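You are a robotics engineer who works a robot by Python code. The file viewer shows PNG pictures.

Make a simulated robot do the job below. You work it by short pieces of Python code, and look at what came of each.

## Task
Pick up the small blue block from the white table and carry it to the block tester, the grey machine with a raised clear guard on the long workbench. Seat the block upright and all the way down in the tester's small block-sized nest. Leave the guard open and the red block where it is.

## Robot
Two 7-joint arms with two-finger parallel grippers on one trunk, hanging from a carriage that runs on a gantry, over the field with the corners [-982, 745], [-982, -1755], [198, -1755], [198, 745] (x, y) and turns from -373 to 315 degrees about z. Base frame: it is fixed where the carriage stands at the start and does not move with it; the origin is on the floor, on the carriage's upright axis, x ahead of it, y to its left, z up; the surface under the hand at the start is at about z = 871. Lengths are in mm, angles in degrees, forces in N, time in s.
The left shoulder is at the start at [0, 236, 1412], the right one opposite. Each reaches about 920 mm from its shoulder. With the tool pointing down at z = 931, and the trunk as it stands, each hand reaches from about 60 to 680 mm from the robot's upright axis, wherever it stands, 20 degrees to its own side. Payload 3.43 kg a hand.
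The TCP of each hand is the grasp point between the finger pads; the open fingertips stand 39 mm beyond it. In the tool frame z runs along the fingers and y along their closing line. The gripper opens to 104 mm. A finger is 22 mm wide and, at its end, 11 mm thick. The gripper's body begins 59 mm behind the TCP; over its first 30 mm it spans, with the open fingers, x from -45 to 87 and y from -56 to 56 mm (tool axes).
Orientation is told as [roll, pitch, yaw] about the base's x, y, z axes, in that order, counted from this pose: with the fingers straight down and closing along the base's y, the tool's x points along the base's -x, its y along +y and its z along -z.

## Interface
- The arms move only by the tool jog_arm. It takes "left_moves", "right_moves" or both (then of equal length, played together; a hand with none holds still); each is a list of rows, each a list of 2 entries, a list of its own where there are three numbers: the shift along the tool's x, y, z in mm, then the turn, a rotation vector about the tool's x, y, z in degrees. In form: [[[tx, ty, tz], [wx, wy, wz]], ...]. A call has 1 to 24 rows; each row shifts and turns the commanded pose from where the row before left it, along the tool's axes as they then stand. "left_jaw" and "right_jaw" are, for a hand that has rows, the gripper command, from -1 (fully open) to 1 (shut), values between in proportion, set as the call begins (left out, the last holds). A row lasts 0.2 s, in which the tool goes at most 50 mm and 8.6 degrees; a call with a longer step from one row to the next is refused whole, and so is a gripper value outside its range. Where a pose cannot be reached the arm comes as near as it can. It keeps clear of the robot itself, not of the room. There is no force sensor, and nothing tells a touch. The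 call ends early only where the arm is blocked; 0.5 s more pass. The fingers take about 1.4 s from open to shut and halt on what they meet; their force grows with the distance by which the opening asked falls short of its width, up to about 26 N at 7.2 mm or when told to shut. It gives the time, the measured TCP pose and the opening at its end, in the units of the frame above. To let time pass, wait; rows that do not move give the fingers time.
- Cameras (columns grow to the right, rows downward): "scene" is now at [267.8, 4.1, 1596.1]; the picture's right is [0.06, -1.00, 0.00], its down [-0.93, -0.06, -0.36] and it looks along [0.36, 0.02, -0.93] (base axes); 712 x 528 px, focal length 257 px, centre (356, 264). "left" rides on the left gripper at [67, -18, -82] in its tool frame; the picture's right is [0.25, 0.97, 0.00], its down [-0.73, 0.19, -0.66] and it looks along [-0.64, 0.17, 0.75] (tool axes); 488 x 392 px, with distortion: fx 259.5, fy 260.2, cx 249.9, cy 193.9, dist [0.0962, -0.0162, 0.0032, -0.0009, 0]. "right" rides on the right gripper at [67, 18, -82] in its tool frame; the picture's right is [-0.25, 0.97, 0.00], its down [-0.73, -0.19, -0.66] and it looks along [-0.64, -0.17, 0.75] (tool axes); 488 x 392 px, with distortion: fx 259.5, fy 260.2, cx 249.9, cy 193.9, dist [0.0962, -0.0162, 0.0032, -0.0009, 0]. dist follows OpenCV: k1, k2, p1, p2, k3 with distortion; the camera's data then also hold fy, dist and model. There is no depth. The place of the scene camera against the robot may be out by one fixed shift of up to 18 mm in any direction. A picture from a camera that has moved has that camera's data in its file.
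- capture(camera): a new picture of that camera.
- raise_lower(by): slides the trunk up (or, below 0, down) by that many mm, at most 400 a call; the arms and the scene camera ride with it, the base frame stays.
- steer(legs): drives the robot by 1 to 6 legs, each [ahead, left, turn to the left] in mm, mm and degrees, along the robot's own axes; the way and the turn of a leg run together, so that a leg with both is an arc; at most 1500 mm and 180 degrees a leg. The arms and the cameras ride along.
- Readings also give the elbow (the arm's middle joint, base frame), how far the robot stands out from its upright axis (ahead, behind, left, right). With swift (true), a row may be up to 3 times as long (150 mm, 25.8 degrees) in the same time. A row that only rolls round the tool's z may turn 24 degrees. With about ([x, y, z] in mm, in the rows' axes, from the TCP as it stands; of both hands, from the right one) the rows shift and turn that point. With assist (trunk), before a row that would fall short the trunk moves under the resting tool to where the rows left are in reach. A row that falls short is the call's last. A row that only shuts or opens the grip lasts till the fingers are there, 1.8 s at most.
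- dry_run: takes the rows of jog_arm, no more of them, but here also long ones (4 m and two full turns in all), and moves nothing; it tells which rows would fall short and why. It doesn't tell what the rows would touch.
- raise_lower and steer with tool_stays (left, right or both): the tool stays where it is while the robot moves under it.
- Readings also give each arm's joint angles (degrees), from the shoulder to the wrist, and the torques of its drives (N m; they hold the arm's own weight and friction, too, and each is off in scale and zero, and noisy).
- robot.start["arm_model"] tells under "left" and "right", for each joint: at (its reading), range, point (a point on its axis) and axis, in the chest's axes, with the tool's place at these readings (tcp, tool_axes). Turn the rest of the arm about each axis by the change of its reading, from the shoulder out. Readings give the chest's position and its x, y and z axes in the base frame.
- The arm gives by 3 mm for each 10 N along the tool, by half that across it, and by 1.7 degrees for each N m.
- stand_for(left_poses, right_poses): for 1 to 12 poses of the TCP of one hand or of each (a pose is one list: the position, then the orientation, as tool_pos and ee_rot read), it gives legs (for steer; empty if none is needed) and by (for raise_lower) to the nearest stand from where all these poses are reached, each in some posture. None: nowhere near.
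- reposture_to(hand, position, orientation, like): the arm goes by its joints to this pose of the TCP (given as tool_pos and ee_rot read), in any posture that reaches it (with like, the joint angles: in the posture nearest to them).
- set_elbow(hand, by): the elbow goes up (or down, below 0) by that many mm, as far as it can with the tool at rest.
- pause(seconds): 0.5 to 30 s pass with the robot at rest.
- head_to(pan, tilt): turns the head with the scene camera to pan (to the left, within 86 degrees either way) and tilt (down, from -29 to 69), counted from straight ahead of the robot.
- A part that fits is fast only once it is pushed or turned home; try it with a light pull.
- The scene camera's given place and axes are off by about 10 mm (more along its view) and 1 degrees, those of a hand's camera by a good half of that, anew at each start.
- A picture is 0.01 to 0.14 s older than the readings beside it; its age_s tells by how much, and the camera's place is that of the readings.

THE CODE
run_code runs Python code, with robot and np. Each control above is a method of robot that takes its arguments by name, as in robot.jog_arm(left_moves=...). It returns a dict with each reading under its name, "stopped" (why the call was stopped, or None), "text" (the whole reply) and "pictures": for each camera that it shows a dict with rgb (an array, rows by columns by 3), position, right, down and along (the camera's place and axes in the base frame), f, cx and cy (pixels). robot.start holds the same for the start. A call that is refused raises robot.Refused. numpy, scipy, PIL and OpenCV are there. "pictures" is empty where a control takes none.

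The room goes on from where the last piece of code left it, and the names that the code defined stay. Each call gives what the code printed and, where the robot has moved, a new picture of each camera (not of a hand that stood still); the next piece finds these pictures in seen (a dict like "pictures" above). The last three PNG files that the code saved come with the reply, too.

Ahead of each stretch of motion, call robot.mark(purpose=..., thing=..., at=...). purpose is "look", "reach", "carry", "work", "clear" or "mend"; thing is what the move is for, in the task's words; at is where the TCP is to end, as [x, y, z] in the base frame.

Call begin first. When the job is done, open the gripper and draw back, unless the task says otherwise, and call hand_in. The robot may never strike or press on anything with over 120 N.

Request:
begin()

```text
The code runs in /workdir/runs/start0.
t: 0.0
left_tool_pos: [546.8, 66.8, 1195.6]
left_ee_rot: [0.0, 0.0, 0.0]
left_finger_gap: 104.1
left_joint angles: [-17.2, 19.9, 59.2, 38.9, 105.8, 163.9, 123.0]
left_joint torques: [-3.04, 19.18, 18.33, 7.73, 0.26, 0.41, 0.3]
left_elbow: [212.2, 170.4, 1266.9]
right_tool_pos: [327.6, -235.1, 1142.6]
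right_ee_rot: [0.0, 0.0, 0.0]
right_finger_gap: 103.9
right_joint angles: [-0.1, -60.2, 92.1, 86.2, 105.8, 163.9, 105.9]
right_joint torques: [0.09, 5.29, 10.15, 7.19, -0.14, 0.18, 0.01]
right_elbow: [-22.3, -237.0, 1213.8]
trunk travel left (down, up): [-425.0, 215.0]
robot x, y, heading: [3.9, -5.8, -0.1]
stands out: [608.0, 212.0, 325.0, 307.0]
chest position: [0.0, 1.6, 1411.0]
chest axes: [[1.0, 0.0, 0.0], [0.0, 1.0, 0.0], [0.0, 0.0, 1.0]]
head pan, tilt: [3.4, 68.8]
at 0 s; pictures: scene, right, left
```

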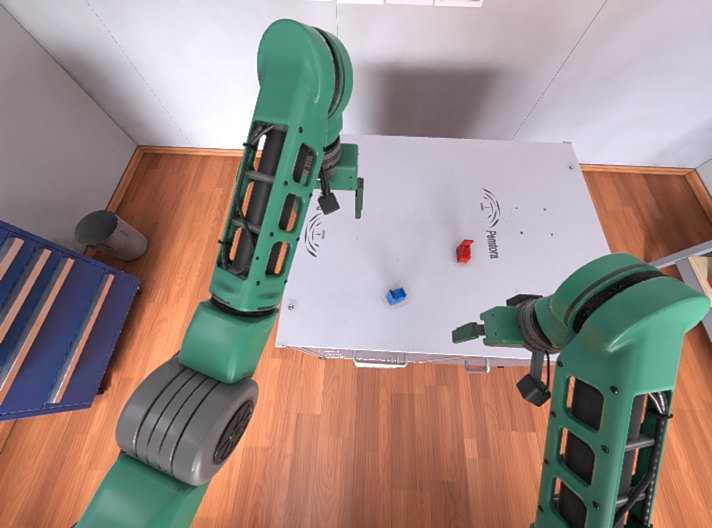

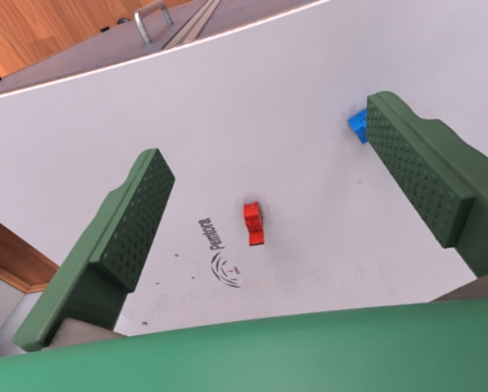

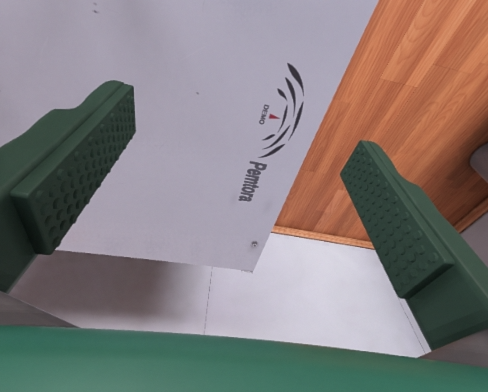

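```python
import numpy as np, cv2, json
from PIL import Image
print(robot.start.keys())
for k,v in robot.start.items():
    if k not in ('pictures','text'): print(k, v)
P=robot.start['pictures']
for k,v in P.items():
    print(k,{a:(b if a!='rgb' else b.shape) for a,b in v.items()})
def crop(p,x0,y0,x1,y1,s,name):
    im=p['rgb'][y0:y1,x0:x1]
    im=cv2.resize(im,None,fx=s,fy=s,interpolation=cv2.INTER_CUBIC)
    Image.fromarray(im).save(name)
crop(P['scene'],360,220,500,330,7,'a.png')
crop(P['right'],220,90,400,260,5,'b.png')
print([m for m in dir(robot) if not m.startswith('_')])
```

```text
dict_keys(['stopped', 'text', 't', 'left_tool_pos', 'left_ee_rot', 'left_finger_gap', 'left_joint angles', 'left_joint torques', 'left_elbow', 'right_tool_pos', 'right_ee_rot', 'right_finger_gap', 'right_joint angles', 'right_joint torques', 'right_elbow', 'trunk travel left (down, up)', 'robot x, y, heading', 'stands out', 'chest position', 'chest axes', 'head pan, tilt', 'pictures', 'arm_model'])
stopped None
t 0.0
left_tool_pos [546.8, 66.8, 1195.6]
left_ee_rot [0.0, 0.0, 0.0]
left_finger_gap 104.1
left_joint angles [-17.2, 19.9, 59.2, 38.9, 105.8, 163.9, 123.0]
left_joint torques [-3.04, 19.18, 18.33, 7.73, 0.26, 0.41, 0.3]
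left_elbow [212.2, 170.4, 1266.9]
right_tool_pos [327.6, -235.1, 1142.6]
right_ee_rot [0.0, 0.0, 0.0]
right_finger_gap 103.9
right_joint angles [-0.1, -60.2, 92.1, 86.2, 105.8, 163.9, 105.9]
right_joint torques [0.09, 5.29, 10.15, 7.19, -0.14, 0.18, 0.01]
right_elbow [-22.3, -237.0, 1213.8]
trunk travel left (down, up) [-425.0, 215.0]
robot x, y, heading [3.9, -5.8, -0.1]
stands out [608.0, 212.0, 325.0, 307.0]
chest position [0.0, 1.6, 1411.0]
chest axes [[1.0, 0.0, 0.0], [0.0, 1.0, 0.0], [0.0, 0.0, 1.0]]
head pan, tilt [3.4, 68.8]
arm_model {'left': {'at': [-17.21, 19.94, 59.19, 38.92, 105.82, 163.86, 123.04], 'range': [[-107.0, 107.0], [-66.0, 124.0], [-26.0, 95.0], [2.0, 147.0], [-164.0, 164.0], [-164.0, 164.0], [-172.0, 172.0]], 'point': [[0.0, 235.9, 102.8], [0.0, 235.9, 0.0], [52.7, 219.6, -152.0], [211.1, 170.5, -145.6], [329.6, 133.8, -122.1], [545.4, 66.9, -1.7], [545.5, 66.9, -71.7]], 'axis': [[0.0, 0.0, 1.0], [-0.2959, -0.9552, 0.0], [-0.2959, -0.9552, 0.0], [-0.2959, -0.9552, 0.0], [-0.843, 0.2612, -0.4702], [-0.726, 0.4721, 0.5001], [-0.0001, 0.0, 1.0]], 'slides': [False, False, False, False, False, False, False], 'tcp': [545.5, 66.9, -216.2], 'tool_axes': [[-1.0, 0.0, -0.0001], [0.0, 1.0, 0.0], [0.0001, 0.0, -1.0]]}, 'right': {'at': [-0.05, -60.18, 92.07, 86.17, 105.84, 163.87, 105.89], 'range': [[-107.0, 107.0], [-66.0, 124.0], [-26.0, 95.0], [2.0, 147.0], [-164.0, 164.0], [-164.0, 164.0], [-172.0, 172.0]], 'point': [[0.0, -235.9, 102.8], [0.0, -235.9, 0.0], [-140.3, -236.0, -80.4], [-23.0, -235.9, -197.9], [101.0, -235.8, -174.3], [327.0, -235.6, -53.8], [327.0, -235.6, -123.8]], 'axis': [[0.0, 0.0, -1.0], [0.0009, -1.0, 0.0], [0.0009, -1.0, 0.0], [0.0009, -1.0, 0.0], [0.8825, 0.0008, 0.4704], [0.833, 0.2371, -0.4999], [0.0003, 0.0002, -1.0]], 'slides':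 [False, False, False, False, False, False, False], 'tcp': [327.0, -235.6, -268.3], 'tool_axes': [[-1.0, 0.0002, -0.0003], [0.0002, 1.0, 0.0002], [0.0003, 0.0002, -1.0]]}}
scene {'position': array([ 267.8,    4.1, 1596.1]), 'right': array([ 0.0591, -0.9983,  0.    ]), 'down': array([-0.9304, -0.0551, -0.3624]), 'along': array([ 0.3617,  0.0214, -0.932 ]), 'f': 257.2, 'cx': 356.0, 'cy': 264.0, 'age_s': 0.032, 'rgb': (528, 712, 3)}
right {'position': array([ 261.2, -217.8, 1223.9]), 'right': array([0.2519, 0.9678, 0.001 ]), 'down': array([ 0.7297, -0.1906,  0.6567]), 'along': array([ 0.6356, -0.1647, -0.7542]), 'f': 259.5, 'cx': 249.9, 'cy': 193.9, 'fy': 260.2, 'dist': array([ 0.0962, -0.0162,  0.0032, -0.0009,  0.    ]), 'model': 'radial', 'age_s': 0.03, 'rgb': (392, 488, 3)}
left {'position': array([ 478.4,   48.9, 1278.5]), 'right': array([-2.524e-01,  9.676e-01,  5.000e-04]), 'down': array([0.7295, 0.19  , 0.6571]), 'along': array([ 0.6357,  0.1662, -0.7538]), 'f': 259.5, 'cx': 249.9, 'cy': 193.9, 'fy': 260.2, 'dist': array([ 0.0962, -0.0162,  0.0032, -0.0009,  0.    ]), 'model': 'radial', 'age_s': 0.036, 'rgb': (392, 488, 3)}
['Refused', 'start']
at 0 s; pictures: a.png, b.png
```

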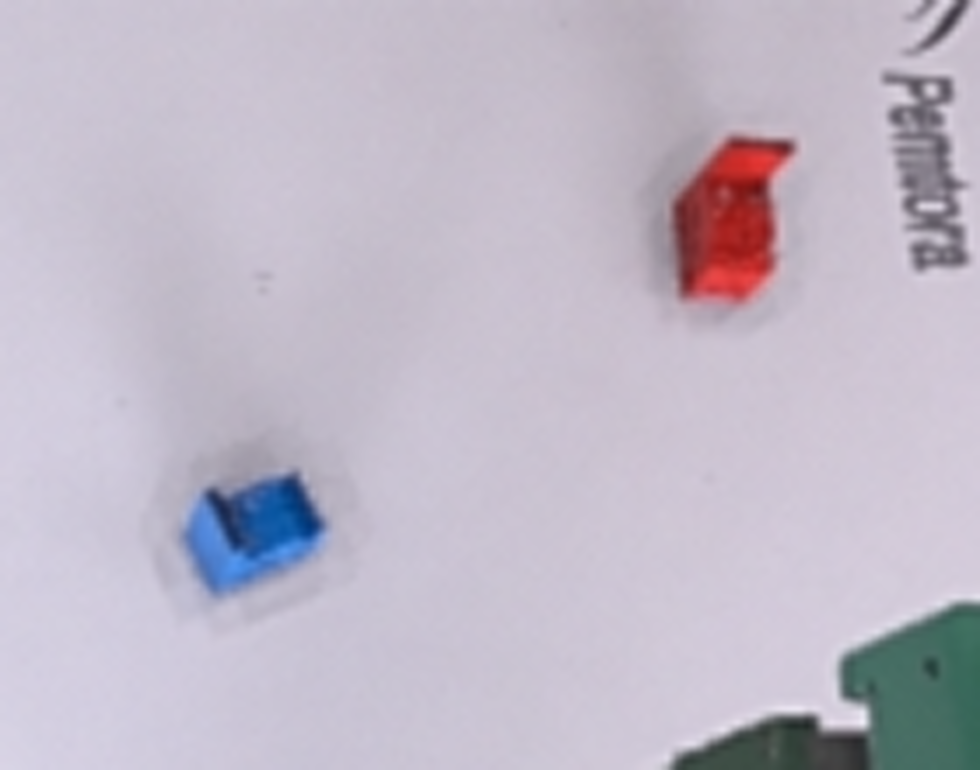

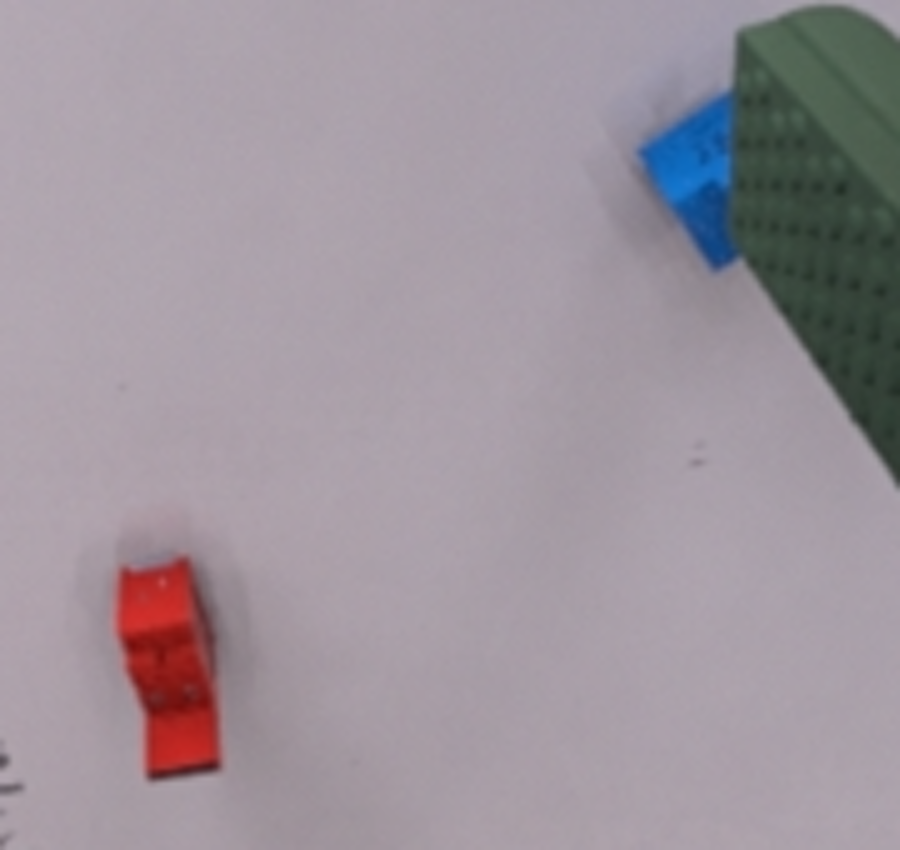

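```python
robot.mark(purpose="look", thing="block tester", at=[327.6,-235.1,1142.6])
r=robot.head_to(pan=-86,tilt=30)
print(r['text'])
```

```text
t: 2.0
left_tool_pos: [546.8, 66.8, 1195.7]
left_ee_rot: [0.0, 0.0, 0.0]
left_finger_gap: 104.1
left_joint angles: [-17.2, 19.9, 59.2, 38.9, 105.8, 163.9, 123.0]
left_joint torques: [-2.58, 18.39, 17.54, 7.79, 0.16, 0.33, 0.28]
left_elbow: [212.2, 170.4, 1266.9]
right_tool_pos: [327.6, -235.1, 1142.6]
right_ee_rot: [0.0, 0.0, 0.0]
right_finger_gap: 103.9
right_joint angles: [-0.1, -60.2, 92.1, 86.2, 105.8, 163.9, 105.9]
right_joint torques: [0.45, 4.98, 9.71, 7.59, -0.12, 0.14, 0.04]
right_elbow: [-22.3, -237.0, 1213.8]
trunk travel left (down, up): [-425.0, 215.0]
robot x, y, heading: [3.9, -5.8, -0.1]
stands out: [608.0, 212.0, 325.0, 307.0]
chest position: [0.0, 1.6, 1411.0]
chest axes: [[1.0, 0.0, 0.0], [0.0, 1.0, 0.0], [0.0, 0.0, 1.0]]
head pan, tilt: [-85.9, 30.0]
at 2 s; pictures: scene
```

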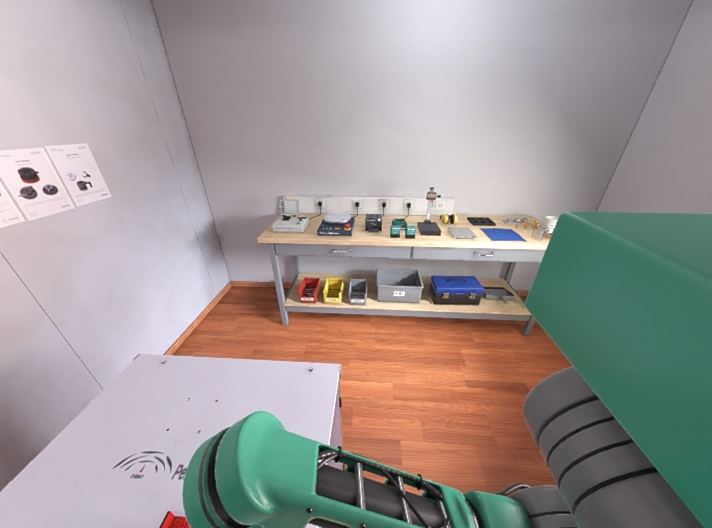

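```python
S0=P['scene']; S1=seen['scene']
print({a:b for a,b in S1.items() if a!='rgb'})
crop(S1,250,175,370,260,8,'a.png')
def ray(p,u,v):
    if 'dist' in p and p.get('dist') is not None:
        K=np.array([[p['f'],0,p['cx']],[0,p['fy'],p['cy']],[0,0,1]])
        x,y=cv2.undistortPoints(np.array([[[u,v]]],float),K,np.array(p['dist']))[0,0]
    else:
        x=(u-p['cx'])/p['f']; y=(v-p['cy'])/p['f']
    d=np.array(p['along'])+x*np.array(p['right'])+y*np.array(p['down'])
    return np.array(p['position'],float), d/np.linalg.norm(d)
def hit(p,u,v,z):
    o,d=ray(p,u,v); return o+d*(z-o[2])/d[2]
def proj(p,X):
    X=np.atleast_2d(np.array(X,float))-np.array(p['position'])
    c=np.stack([X@np.array(p['right']),X@np.array(p['down']),X@np.array(p['along'])],1)
    if 'dist' in p and p.get('dist') is not None:
        K=np.array([[p['f'],0,p['cx']],[0,p['fy'],p['cy']],[0,0,1]])
        return cv2.projectPoints(c,np.zeros(3),np.zeros(3),K,np.array(p['dist']))[0][:,0]
    return np.stack([c[:,0]/c[:,2]*p['f']+p['cx'],c[:,1]/c[:,2]*p['f']+p['cy']],1)
def tri(obs):
    A=np.zeros((3,3));b=np.zeros(3);rs=[]
    for p,u,v in obs:
        o,d=ray(p,u,v);M=np.eye(3)-np.outer(d,d);A+=M;b+=M@o;rs.append((o,M))
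    X=np.linalg.solve(A,b)
    return X,[round(float(np.linalg.norm(M@(X-o))),1) for o,M in rs]
print('floor legs',hit(S1,285,324,0),hit(S1,527,334,0),hit(S1,231,286,0))
for z in (750,800,850,900):
    print(z,hit(S1,258,238,z),hit(S1,290,228,z),hit(S1,545,246,z))
print('table',hit(S1,341,365,871),hit(S1,137,355,871))
print('table0',hit(S0,570,142,871),hit(S0,276,345,871))
print('blue',hit(S0,397,297,880),'red',hit(S0,463,254,880))
R0=P['right']
print('blue r',hit(R0,348,120.5,871))
print(tri([(S0,360+795/7,220+146/7),(R0,220+149/5,90+778/5)]))
print(tri([(S0,360+732/7,220+140/7),(R0,220+220/5,90+768/5)]))
```

```text
{'position': array([ 208.6, -118.8, 1662. ]), 'right': array([-0.9974, -0.0722,  0.    ]), 'down': array([-0.036 ,  0.4981, -0.8663]), 'along': array([ 0.0625, -0.8641, -0.4994]), 'f': 257.2, 'cx': 356.0, 'cy': 264.0, 'age_s': 0.037}
floor legs [ 9.89106887e+02 -1.84353724e+03 -2.27373675e-13] [-1171.37380249 -1874.31311515     0.        ] [ 1785.57251903 -2397.79582195     0.        ]
750 [ 1196.66454719 -2082.95345196   750.        ] [  988.76375266 -2326.27537952   750.        ] [-1179.66142635 -2097.58683036   750.        ]
800 [ 1142.49434175 -1975.26960043   800.        ] [  945.99161709 -2205.25151003   800.        ] [-1103.55060254 -1989.10071027   800.        ]
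850 [ 1088.32413632 -1867.58574889   850.        ] [  903.21948153 -2084.22764054   850.        ] [-1027.43977873 -1880.61459019   850.        ]
900 [ 1034.15393088 -1759.90189736   900.        ] [  860.44734597 -1963.20377105   900.        ] [ -951.32895491 -1772.1284701    900.        ]
table [ 308.96677445 -744.64698547  871.        ] [1090.99827116 -733.60487515  871.        ]
table0 [1080.75812605 -742.92877678  871.        ] [302.66874866 222.13000986 871.        ]
blue [ 452.03702805 -101.8754566   880.        ] red [ 597.37948757 -301.53555809  880.        ]
blue r [ 459.61473541 -124.32386261  871.        ]
(array([ 610.69405182, -308.29540016,  943.69968993]), [0.5, 0.5])
(array([ 612.32424781, -283.57605737,  943.02700559]), [0.5, 0.5])
at 2 s; pictures: a.png
```

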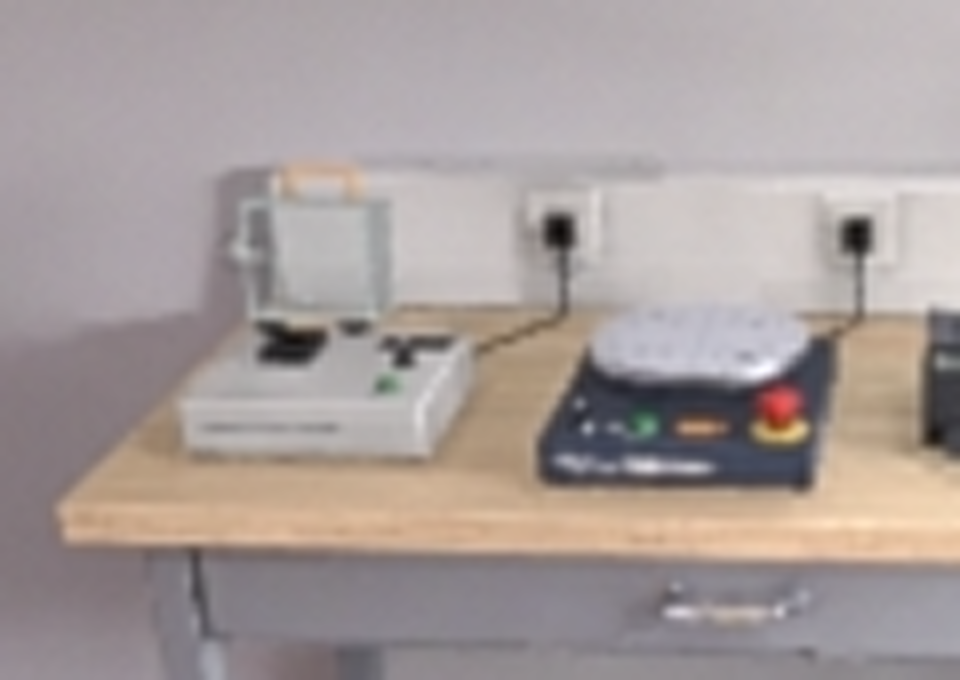

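```python
from scipy.spatial.transform import Rotation as Rot, Slerp
R0t=np.diag([-1.,1,-1])
def Rof(rpy): return Rot.from_euler('xyz',rpy,degrees=True).as_matrix()@R0t
def rpyof(R): return Rot.from_matrix(R@R0t).as_euler('xyz',degrees=True)
def rows_from(poses,p0,Rr0):
    rows=[];p=np.array(p0,float);R=Rr0
    for q,Q in poses:
        t=R.T@(np.array(q)-p); w=Rot.from_matrix(R.T@Q).as_rotvec(degrees=True)
        rows.append([[float(a) for a in t],[float(a) for a in w]]);p=np.array(q,float);R=Q
    return rows
def line(p0,rpy0,p1,rpy1,n=None,vmax=40,wmax=7.5):
    p0=np.array(p0,float);p1=np.array(p1,float)
    Ra,Rb=Rof(rpy0),Rof(rpy1)
    ang=np.degrees(Rot.from_matrix(Ra.T@Rb).magnitude()); L=np.linalg.norm(p1-p0)
    if n is None: n=int(max(2,np.ceil(1.3*max(L/vmax,ang/wmax))))
    w=np.minimum(1,np.minimum(np.arange(n)+.7,n-np.arange(n)-.3)/max(1,n*.25)); s=np.cumsum(w)/w.sum()
    sl=Slerp([0,1],Rot.from_matrix([Ra,Rb]))
    return [(p0+(p1-p0)*a,sl(min(a,1)).as_matrix()) for a in s]
def show(r):
    for k in ['stopped','t','left_tool_pos','left_ee_rot','left_finger_gap','left_joint angles','left_joint torques','left_elbow','right_tool_pos','robot x, y, heading','chest position','stands out']:
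        print(k,r.get(k))
last=r
crop(S0,377,277,417,317,22,'a.png')
f=lambda x,y:(360+(x+.5)/7-.5,220+(y+.5)/7-.5)
for nm,(x,y) in dict(bl=(220,594),bl2=(186,538),br=(320,545)).items(): print(nm,hit(S0,*f(x,y),871))
for nm,(x,y) in dict(w1=(210,490),w2=(240,550),e1=(297,474),e2=(325,524)).items(): print(nm,[hit(S0,*f(x,y),z).round(0) for z in (900,920,943)])
rows=rows_from(line(last['left_tool_pos'],last['left_ee_rot'],[452,-98,1060],[0,0,-60]),last['left_tool_pos'],Rof(last['left_ee_rot']))
print(len(rows)); print(robot.dry_run(left_moves=rows)['text'])
```

```text
bl [431.66475986 -86.16354978 871.        ]
bl2 [454.1889755 -71.9512564 871.       ]
br [ 454.49933518 -127.02635079  871.        ]
w1 [array([467., -78., 900.]), array([461., -76., 920.]), array([455., -73., 943.])]
w2 [array([443., -90., 900.]), array([438., -88., 920.]), array([432., -84., 943.])]
e1 [array([ 476., -113.,  900.]), array([ 470., -110.,  920.]), array([ 463., -106.,  943.])]
e2 [array([ 456., -124.,  900.]), array([ 450., -120.,  920.]), array([ 444., -116.,  943.])]
11
every row is in reach
at 2 s; pictures: scene, a.png
```

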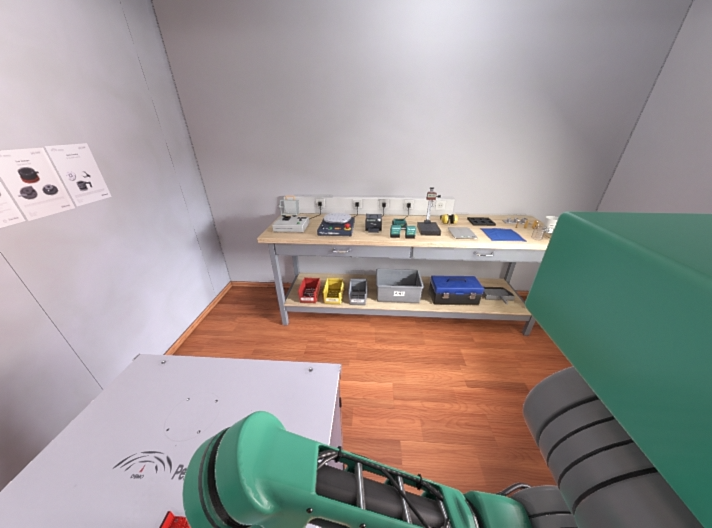

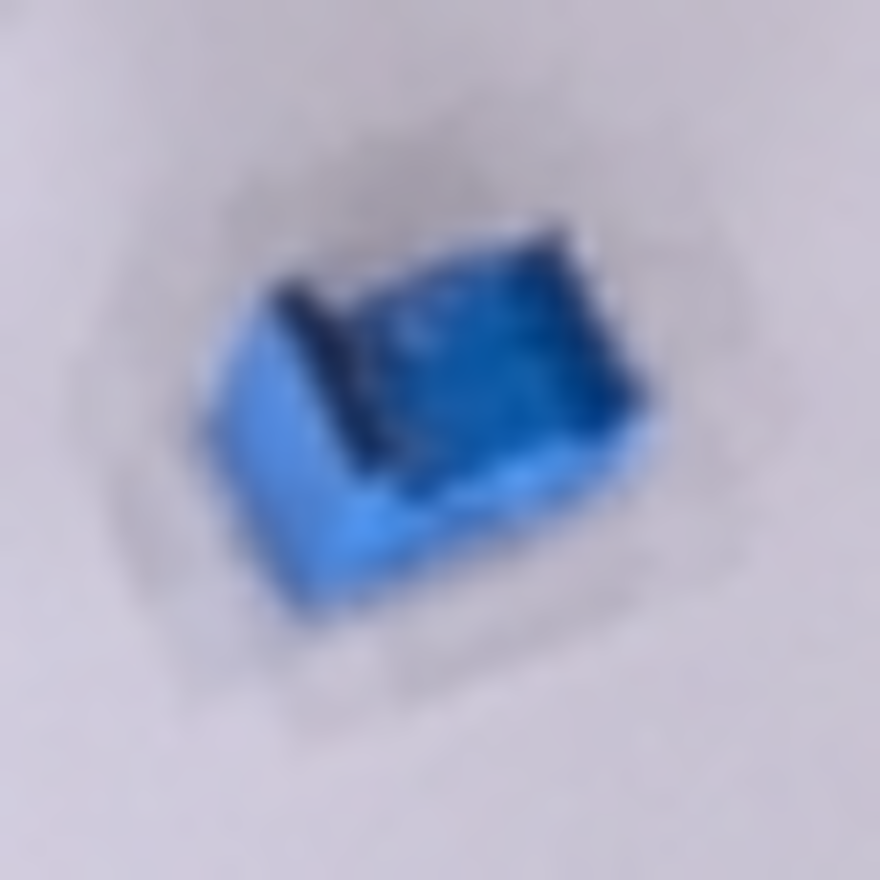

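```python
def go(poses,jaw=None,**kw):
    global last
    rows=rows_from(poses,last['left_tool_pos'],Rof(last['left_ee_rot']))
    a=dict(left_moves=rows,**kw)
    if jaw is not None: a['left_jaw']=jaw
    last=robot.jog_arm(**a); show(last); return last
def goto(p,rpy,jaw=None,**kw):
    return go(line(last['left_tool_pos'],last['left_ee_rot'],p,rpy,**kw),jaw)
robot.mark(purpose="reach", thing="small blue block", at=[450,-93,1040])
r=goto([450,-93,1040],[0,0,-61])
```

```text
stopped None
t 4.7
left_tool_pos [448.5, -92.8, 1040.0]
left_ee_rot [0.0, 0.0, -60.9]
left_finger_gap 104.1
left_joint angles [-36.3, 8.3, 49.7, 44.9, 133.5, 129.3, 108.9]
left_joint torques [-2.13, 17.27, 18.69, 9.74, 0.23, 0.31, 0.24]
left_elbow [143.6, 128.1, 1206.6]
right_tool_pos [327.6, -235.0, 1142.5]
robot x, y, heading [3.9, -5.8, -0.1]
chest position [-0.2, -0.3, 1419.3]
stands out [511.0, 210.0, 335.0, 307.0]
at 5 s; pictures: scene, left
```

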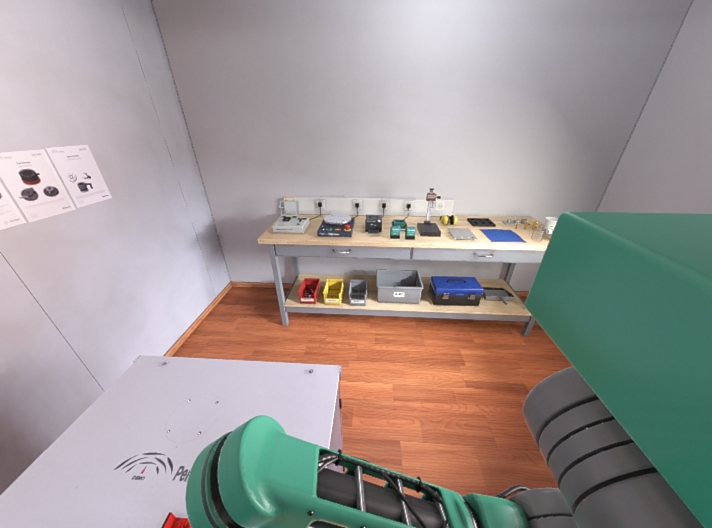

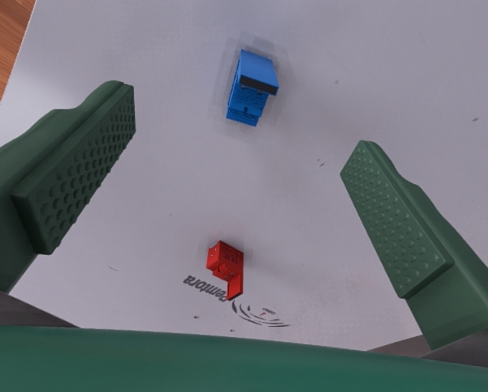

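```python
def avg(cam,n=4):
    ps=[robot.capture(camera=cam)['pictures'][cam] for _ in range(n)]
    p=dict(ps[-1]); p['rgb']=np.mean([q['rgb'].astype(float) for q in ps],0).round().astype(np.uint8); return p
L1=avg('left'); R1=avg('right')
print({a:b for a,b in L1.items() if a!='rgb'})
crop(L1,210,35,300,135,10,'a.png')
crop(L1,190,230,260,310,10,'b.png')
Image.fromarray(R1['rgb']).save('c.png')
```

```text
{'position': array([ 400.3,  -42.6, 1121.1]), 'right': array([ 0.7231,  0.6908, -0.0022]), 'down': array([ 0.522 , -0.5444,  0.6566]), 'along': array([ 0.4524, -0.476 , -0.7542]), 'f': 259.5, 'cx': 249.9, 'cy': 193.9, 'fy': 260.2, 'dist': array([ 0.0962, -0.0162,  0.0032, -0.0009,  0.    ]), 'model': 'radial', 'age_s': 0.043}
at 5 s; pictures: a.png, b.png, c.png
```

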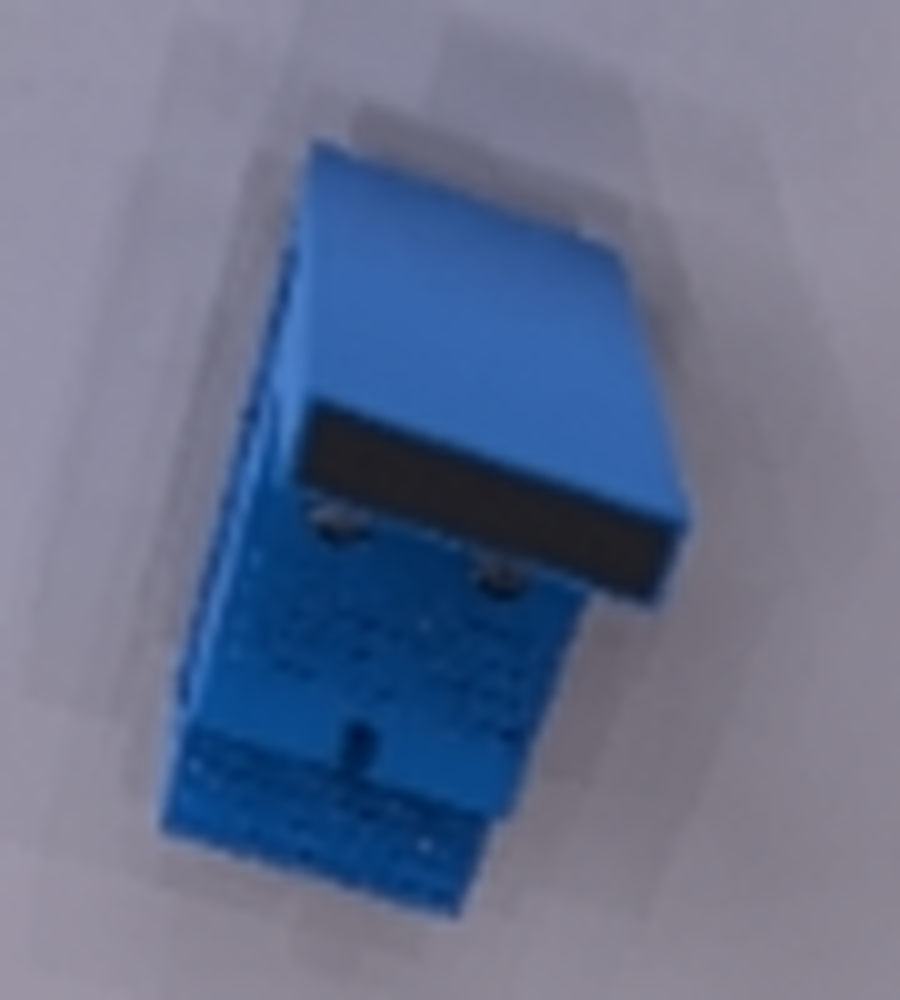

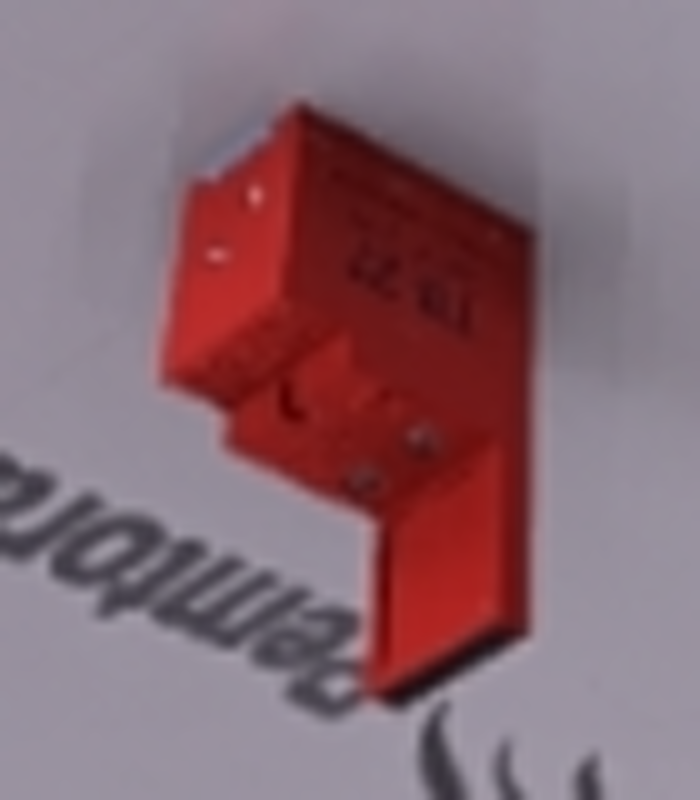

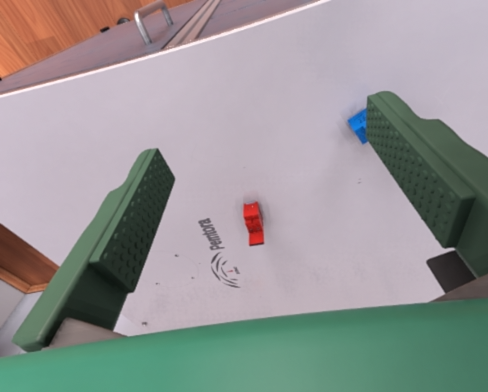

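```python
def cp(x0,y0,s): return lambda x,y:(x0+(x+.5)/s-.5,y0+(y+.5)/s-.5)
a=cp(210,35,10); b=cp(190,230,10); s0=cp(360,220,7); r0=cp(220,90,5)
print('blue bottom back', hit(L1,*a(313,140),871), hit(L1,*a(620,248),871))
for z in (925,930,935,940,945):
    print(z,[hit(L1,*a(*q),z)[:2].round(1) for q in [(312,396),(692,520),(655,608),(290,482)]])
for z in (895,900,905,910,915):
    print(z,[hit(L1,*a(*q),z)[:2].round(1) for q in [(162,828),(458,918),(183,725),(510,820)]])
print('red')
print(tri([(L1,*b(298,100)),(R0,*r0(188,558)),(S0,*s0(683,297))]))
print(tri([(L1,*b(185,183)),(R0,*r0(122,568))]))
print(tri([(L1,*b(285,300)),(R0,*r0(195,620))]))
print(tri([(L1,*b(162,380)),(R0,*r0(120,632))]))
print(tri([(L1,*b(530,632)),(R0,*r0(221,768)),(S0,*s0(732,138))]))
print(tri([(L1,*b(395,712)),(R0,*r0(149,779)),(S0,*s0(795,145))]))
print(hit(L1,*b(298,100),871),hit(L1,*b(535,232),871),hit(L1,*b(185,183),871))
```

```text
blue bottom back [432.36716395 -87.95760593 871.        ] [457.06357666 -75.52845986 871.        ]
925 [array([435.9, -89.8]), array([461.5, -76.8]), array([464.2, -82.9]), array([438.6, -95.1])]
930 [array([435. , -88.6]), array([460. , -75.9]), array([462.6, -81.9]), array([437.6, -93.8])]
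935 [array([434. , -87.4]), array([458.4, -75.1]), array([460.9, -80.8]), array([436.6, -92.4])]
940 [array([433.1, -86.2]), array([456.8, -74.2]), array([459.3, -79.8]), array([435.6, -91.1])]
945 [array([432.2, -85. ]), array([455.3, -73.3]), array([457.7, -78.8]), array([434.7, -89.8])]
895 [array([ 456. , -133.6]), array([ 481.7, -121.1]), array([ 451.2, -124.9]), array([ 478.4, -111. ])]
900 [array([ 454.8, -131.6]), array([ 479.9, -119.3]), array([ 450.1, -123.1]), array([ 476.7, -109.5])]
905 [array([ 453.5, -129.5]), array([ 478.1, -117.6]), array([ 449. , -121.3]), array([ 474.9, -108. ])]
910 [array([ 452.3, -127.5]), array([ 476.3, -115.9]), array([ 447.8, -119.5]), array([ 473.2, -106.4])]
915 [array([ 451.1, -125.5]), array([ 474.5, -114.1]), array([ 446.7, -117.7]), array([ 471.5, -104.9])]
red
(array([ 568.8288385 , -282.49612413,  883.82825181]), [1.6, 1.6, 2.2])
(array([ 568.19648579, -308.26203746,  884.3076234 ]), [1.6, 1.6])
(array([ 569.55221881, -282.41741419,  916.14183995]), [2.1, 2.1])
(array([ 569.45185929, -308.68779428,  915.44061947]), [2.1, 2.1])
(array([ 614.70766296, -283.32958136,  943.4181946 ]), [2.9, 2.5, 1.4])
(array([ 612.33574315, -307.86427694,  945.25911429]), [3.4, 2.9, 1.7])
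[ 579.7272431 -297.5046918  871.       ] [ 627.32022432 -296.68499471  871.        ] [ 579.71739838 -324.78221585  871.        ]
at 5 s; pictures: none, as the robot has not moved
```

```python
L0=P['left']
def enh(p,name,s=3):
    g=cv2.cvtColor(p['rgb'],cv2.COLOR_RGB2GRAY).astype(float)
    d=cv2.GaussianBlur(g,(0,0),0.7)-cv2.medianBlur(g.astype(np.uint8),15)
    im=np.clip(160+d*7,0,255).astype(np.uint8)
    Image.fromarray(cv2.resize(im,None,fx=s,fy=s,interpolation=cv2.INTER_CUBIC)).save(name)
enh(L0,'a.png');enh(L1,'b.png');enh(R1,'c.png')
```

```text
at 5 s; pictures: a.png, b.png, c.png
```

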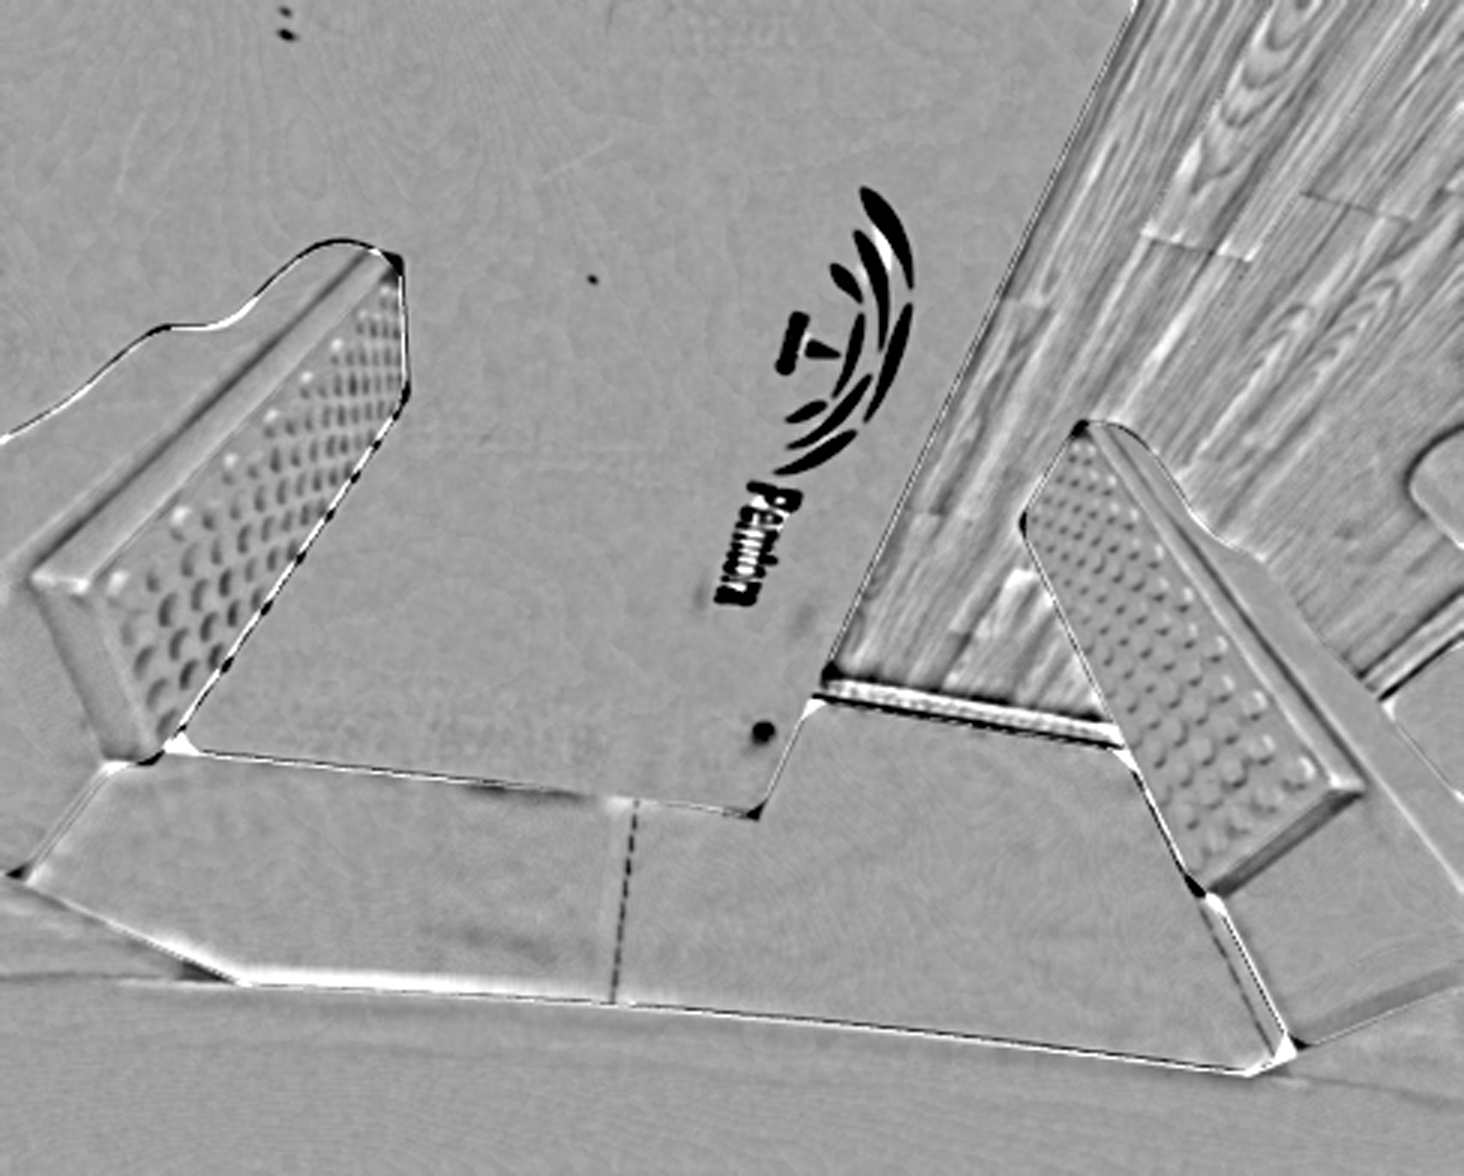

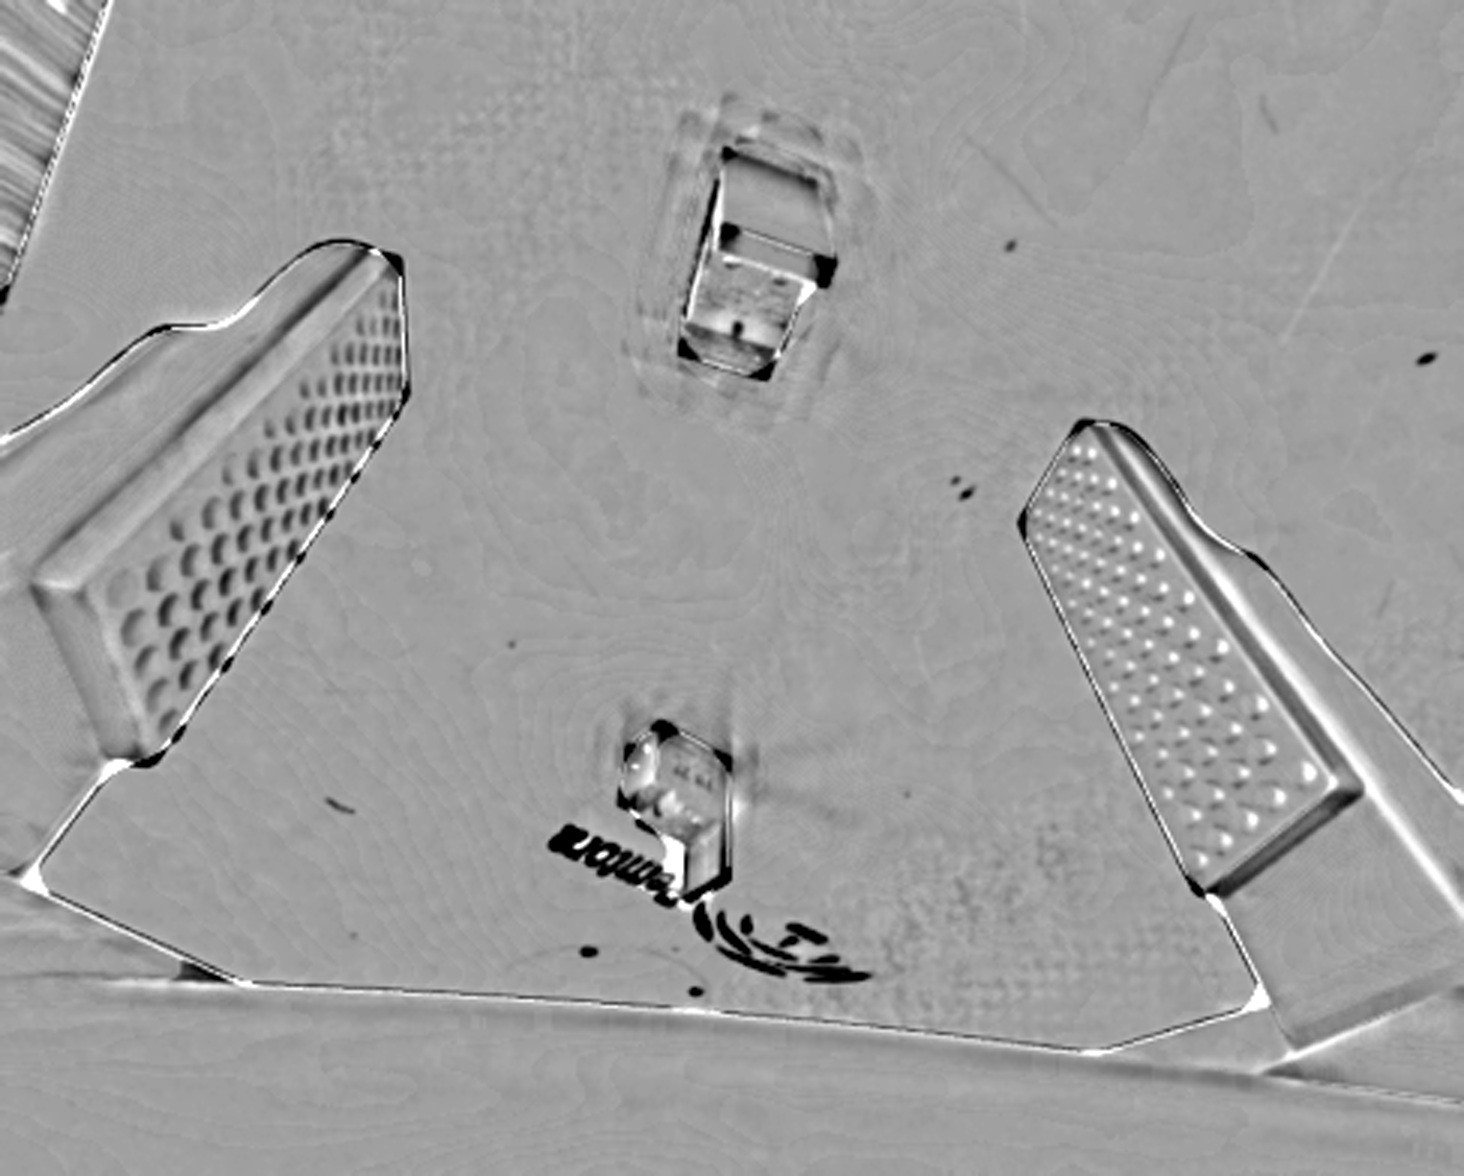

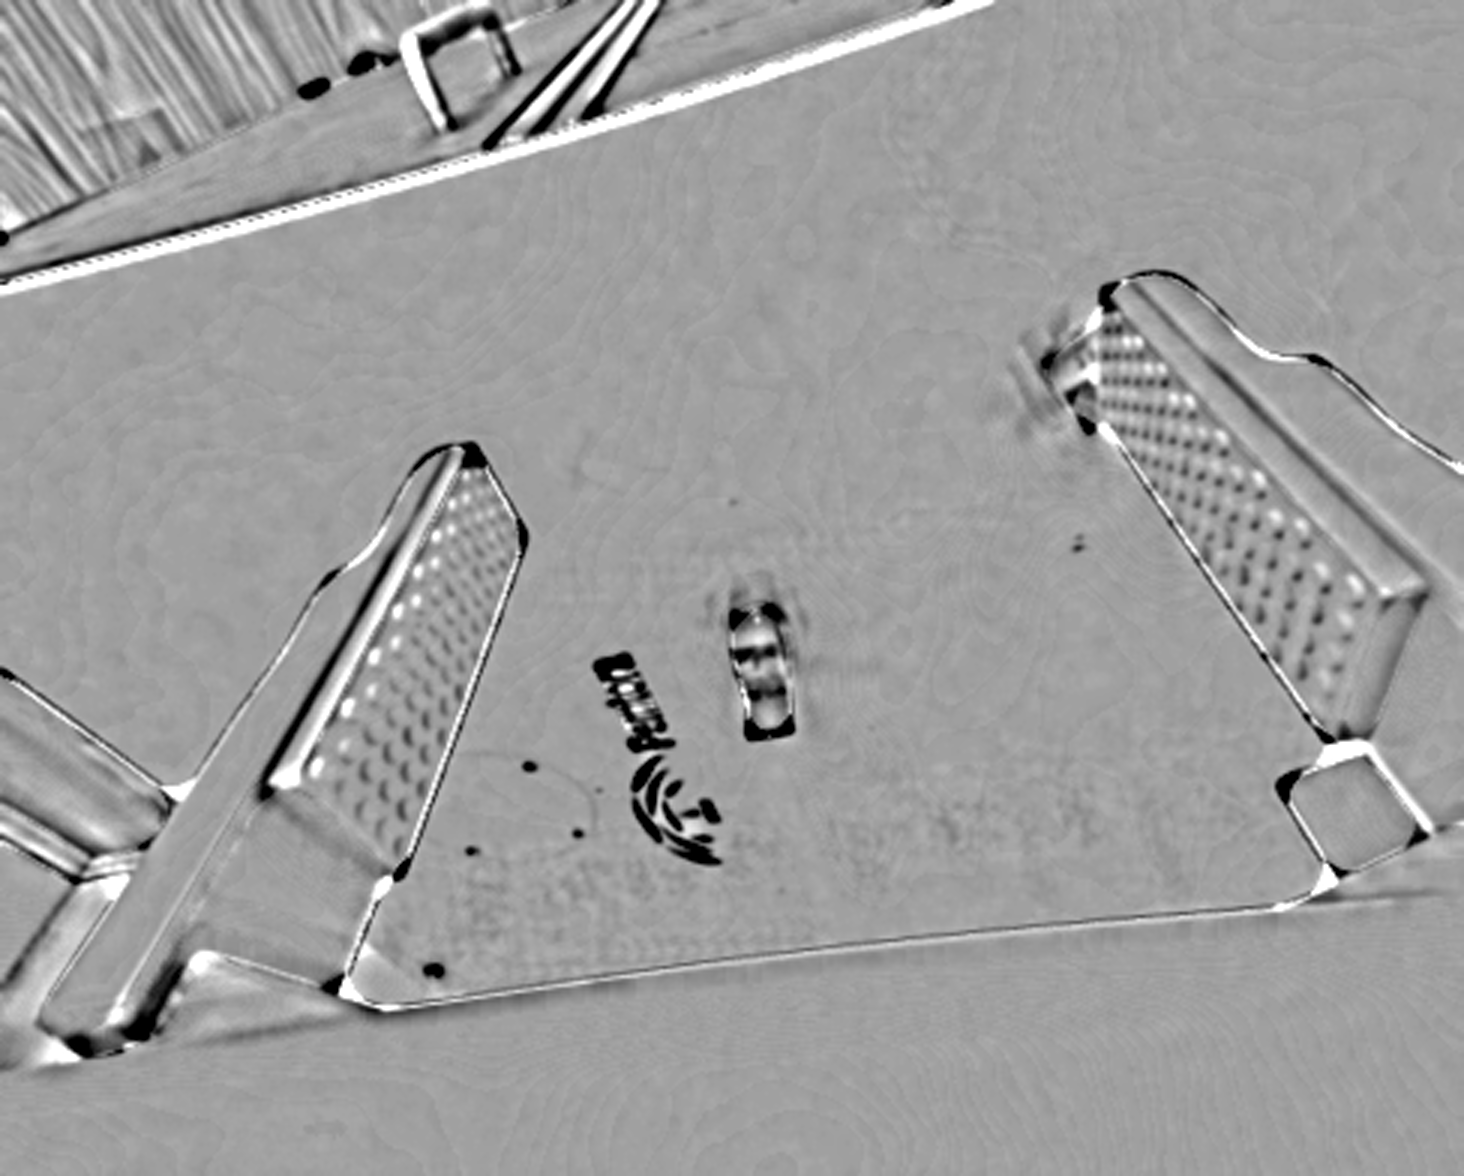

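```python
from scipy.optimize import least_squares
def refine(p,u,v,rad=3):
    g=cv2.cvtColor(p['rgb'],cv2.COLOR_RGB2GRAY).astype(float)
    d=cv2.medianBlur(g.astype(np.uint8),15)-cv2.GaussianBlur(g,(0,0),0.6)
    ui,vi=int(round(u)),int(round(v)); w=d[vi-rad:vi+rad+1,ui-rad:ui+rad+1]; w=np.clip(w-0.4*w.max(),0,None)
    yy,xx=np.mgrid[vi-rad:vi+rad+1,ui-rad:ui+rad+1]
    return float((w*xx).sum()/w.sum()),float((w*yy).sum()/w.sum())
t3=cp(0,0,3)
def corr(p,e):
    # e: shift (cam axes, mm), rotvec (cam axes, deg)
    Rc=np.stack([p['right'],p['down'],p['along']],1); q=dict(p)
    q['position']=np.array(p['position'])+Rc@e[:3]
    Rn=Rc@Rot.from_rotvec(e[3:6],degrees=True).as_matrix()
    q['right'],q['down'],q['along']=Rn.T
    return q
# nominal left camera in tool frame
Rt=Rof([0,0,0]); Rc0=Rt.T@np.stack([L0['right'],L0['down'],L0['along']],1)
U,_,Vt=np.linalg.svd(Rc0); Rc0=U@Vt; print(Rc0.T)
LT=dict(L0); LT.update(position=np.array([67.,-18,-82]),right=Rc0[:,0],down=Rc0[:,1],along=Rc0[:,2])
views=dict(L0=(L0,'l'),L1=(L1,'l'),R1=(R1,'r'),S0=(S0,'s'))
F={'A':dict(L0=t3(288,35),L1=t3(966,493),R1=t3(1078,547),S0=s0(264,289)),
   'B':dict(L0=t3(285,12),L1=t3(955,481)),
   'C':dict(L0=t3(592,279),L1=t3(1427,358)),
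   'D':dict(L1=t3(511,644),R1=t3(733,502),S0=s0(708,479)),
   'E':dict(L1=t3(588,951),R1=t3(530,766),S0=(521,233)),
   'F':dict(L1=t3(696,991),R1=t3(577,833),S0=(519,208)),
   'G':dict(R1=t3(471,851),S0=(545,209)),
   'K':dict(L1=t3(1010,245),S0=s0(121,403))}
for k in F:
    for v in F[k]:
        F[k][v]=refine(views[v][0],*F[k][v],rad=2)
    print(k,{v:hit(views[v][0],*F[k][v],871)[:2].round(1) for v in F[k]})
fing=[(-1,1,0,t3(402,259)),(-1,-1,0,t3(409,393)),(-1,1,1,t3(84,588)),(-1,-1,1,t3(152,762)),(1,1,0,t3(1079,424)),(1,-1,0,t3(1021,523)),(1,1,1,t3(1331,782)),(1,-1,1,t3(1200,892))]
for sy,sx,top,uv in fing:
    o,d=ray(LT,*uv); print(sy,sx,top,(o+d*(sy*52-o[1])/d[1]).round(1))
keys=list(F)
def res(x):
    E=dict(l=x[:6],r=x[6:12],s=x[12:18]); zt=x[18]; w,ztip,ztop=x[19:22]; out=[]
    for i,k in enumerate(keys):
        X=[x[22+2*i],x[23+2*i],zt]
        for v,uv in F[k].items(): out+=list((proj(corr(views[v][0],E[views[v][1]]),X)[0]-uv)/0.7)
    c=corr(LT,E['l'])
    for sy,sx,top,uv in fing: out+=list((proj(c,[sx*w,sy*52.05,ztop if top else ztip])[0]-uv)/1.5)
    out+=list(x[:3]/4)+list(x[3:6]/.5)+list(x[6:9]/4)+list(x[9:12]/.5)+list(x[12:15]/12)+list(x[15:18]/.8)+[(zt-871)/5,(ztip-38.5)/1,(w-10.5)/1]
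    return np.array(out)
x0=np.r_[np.zeros(18),871,10.5,39,-20,np.concatenate([hit(views[list(F[k])[0]][0],*list(F[k].values())[0],871)[:2] for k in keys])]
sol=least_squares(res,x0); np.set_printoptions(suppress=True,precision=2,linewidth=160)
print(sol.x[:22]); print(sol.fun); print(np.sqrt(np.diag(np.linalg.inv(sol.jac.T@sol.jac)))[:22])
eL=sol.x[:6]; eS=sol.x[12:18]; eR=sol.x[6:12]; zt=sol.x[18]
```

```text
[[ 2.52418674e-01  9.67617994e-01 -4.79954932e-04]
 [-7.29487687e-01  1.89972639e-01 -6.57083032e-01]
 [-6.35714188e-01  1.66210149e-01  7.53818054e-01]]
A {'L0': array([ 578.7, -123.7]), 'L1': array([ 578.8, -110.2]), 'R1': array([ 579.9, -107.7]), 'S0': array([ 571.8, -103.3])}
B {'L0': array([ 570.7, -122.7]), 'L1': array([ 570.7, -109.3])}
C {'L0': array([643. ,   8.2]), 'L1': array([641.5,  21.3])}
D {'L1': array([ 497.6, -301.8]), 'R1': array([ 499.1, -289.5]), 'S0': array([ 493. , -289.3])}
E {'L1': array([ 701.3, -522.6]), 'R1': array([ 691.2, -499.5]), 'S0': array([ 687.8, -496.7])}
F {'L1': array([ 798.1, -520.2]), 'R1': array([ 784.1, -499.4]), 'S0': array([ 780.1, -498.9])}
G {'R1': array([ 783.2, -592.7]), 'S0': array([ 780.6, -587.7])}
K {'L1': array([513.5, -47.6]), 'S0': array([511.4, -43.5])}
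-1 1 0 [ 20.7 -52.   22.7]
-1 -1 0 [  1.2 -52.   23.1]
-1 1 1 [ 20.5 -52.  -40.5]
-1 -1 1 [  0.4 -52.  -40.3]
1 1 0 [16.1 52.  35.1]
1 -1 0 [-4.3 52.  34.2]
1 1 1 [ 17.8  52.  -35.7]
1 -1 1 [ -2.8  52.  -36.4]
[ -0.76   1.53  11.1    0.23   0.34   0.88  -3.49   0.91   0.01  -0.05  -0.22  -0.01   5.05  -3.17   5.39   0.26   0.3    0.35 871.56  10.24  38.07 -30.17]
[ 0.19 -0.15 -0.09 -0.15  0.12  0.14  0.63 -0.63  0.15 -0.05 -0.07  0.13  0.1  -0.08  0.01  0.09  0.07 -0.03 -0.43 -0.05 -0.59 -0.13  0.25 -0.   -0.02 -0.08
  0.22  0.24 -0.24  0.23 -0.37  0.11 -0.85 -0.17  0.49 -0.06  0.61  0.16  0.12  0.1   0.06  0.48 -0.37 -0.08 -0.36  0.01  0.52  0.09 -0.11 -0.03  0.19 -0.65
 -0.37 -0.34  0.15  0.6  -0.57 -0.07 -0.19  0.38  2.77  0.45  0.67  1.75 -0.87  0.23  0.   -0.1  -0.44 -0.01  0.42 -0.26  0.45  0.33  0.38  0.44  0.11 -0.43
 -0.26]
[0.54 0.79 0.87 0.15 0.25 0.13 2.85 2.68 2.83 0.31 0.34 0.28 6.54 7.47 7.67 0.56 0.51 0.33 2.09 0.21 0.94 1.12]
at 5 s; pictures: none, as the robot has not moved
```

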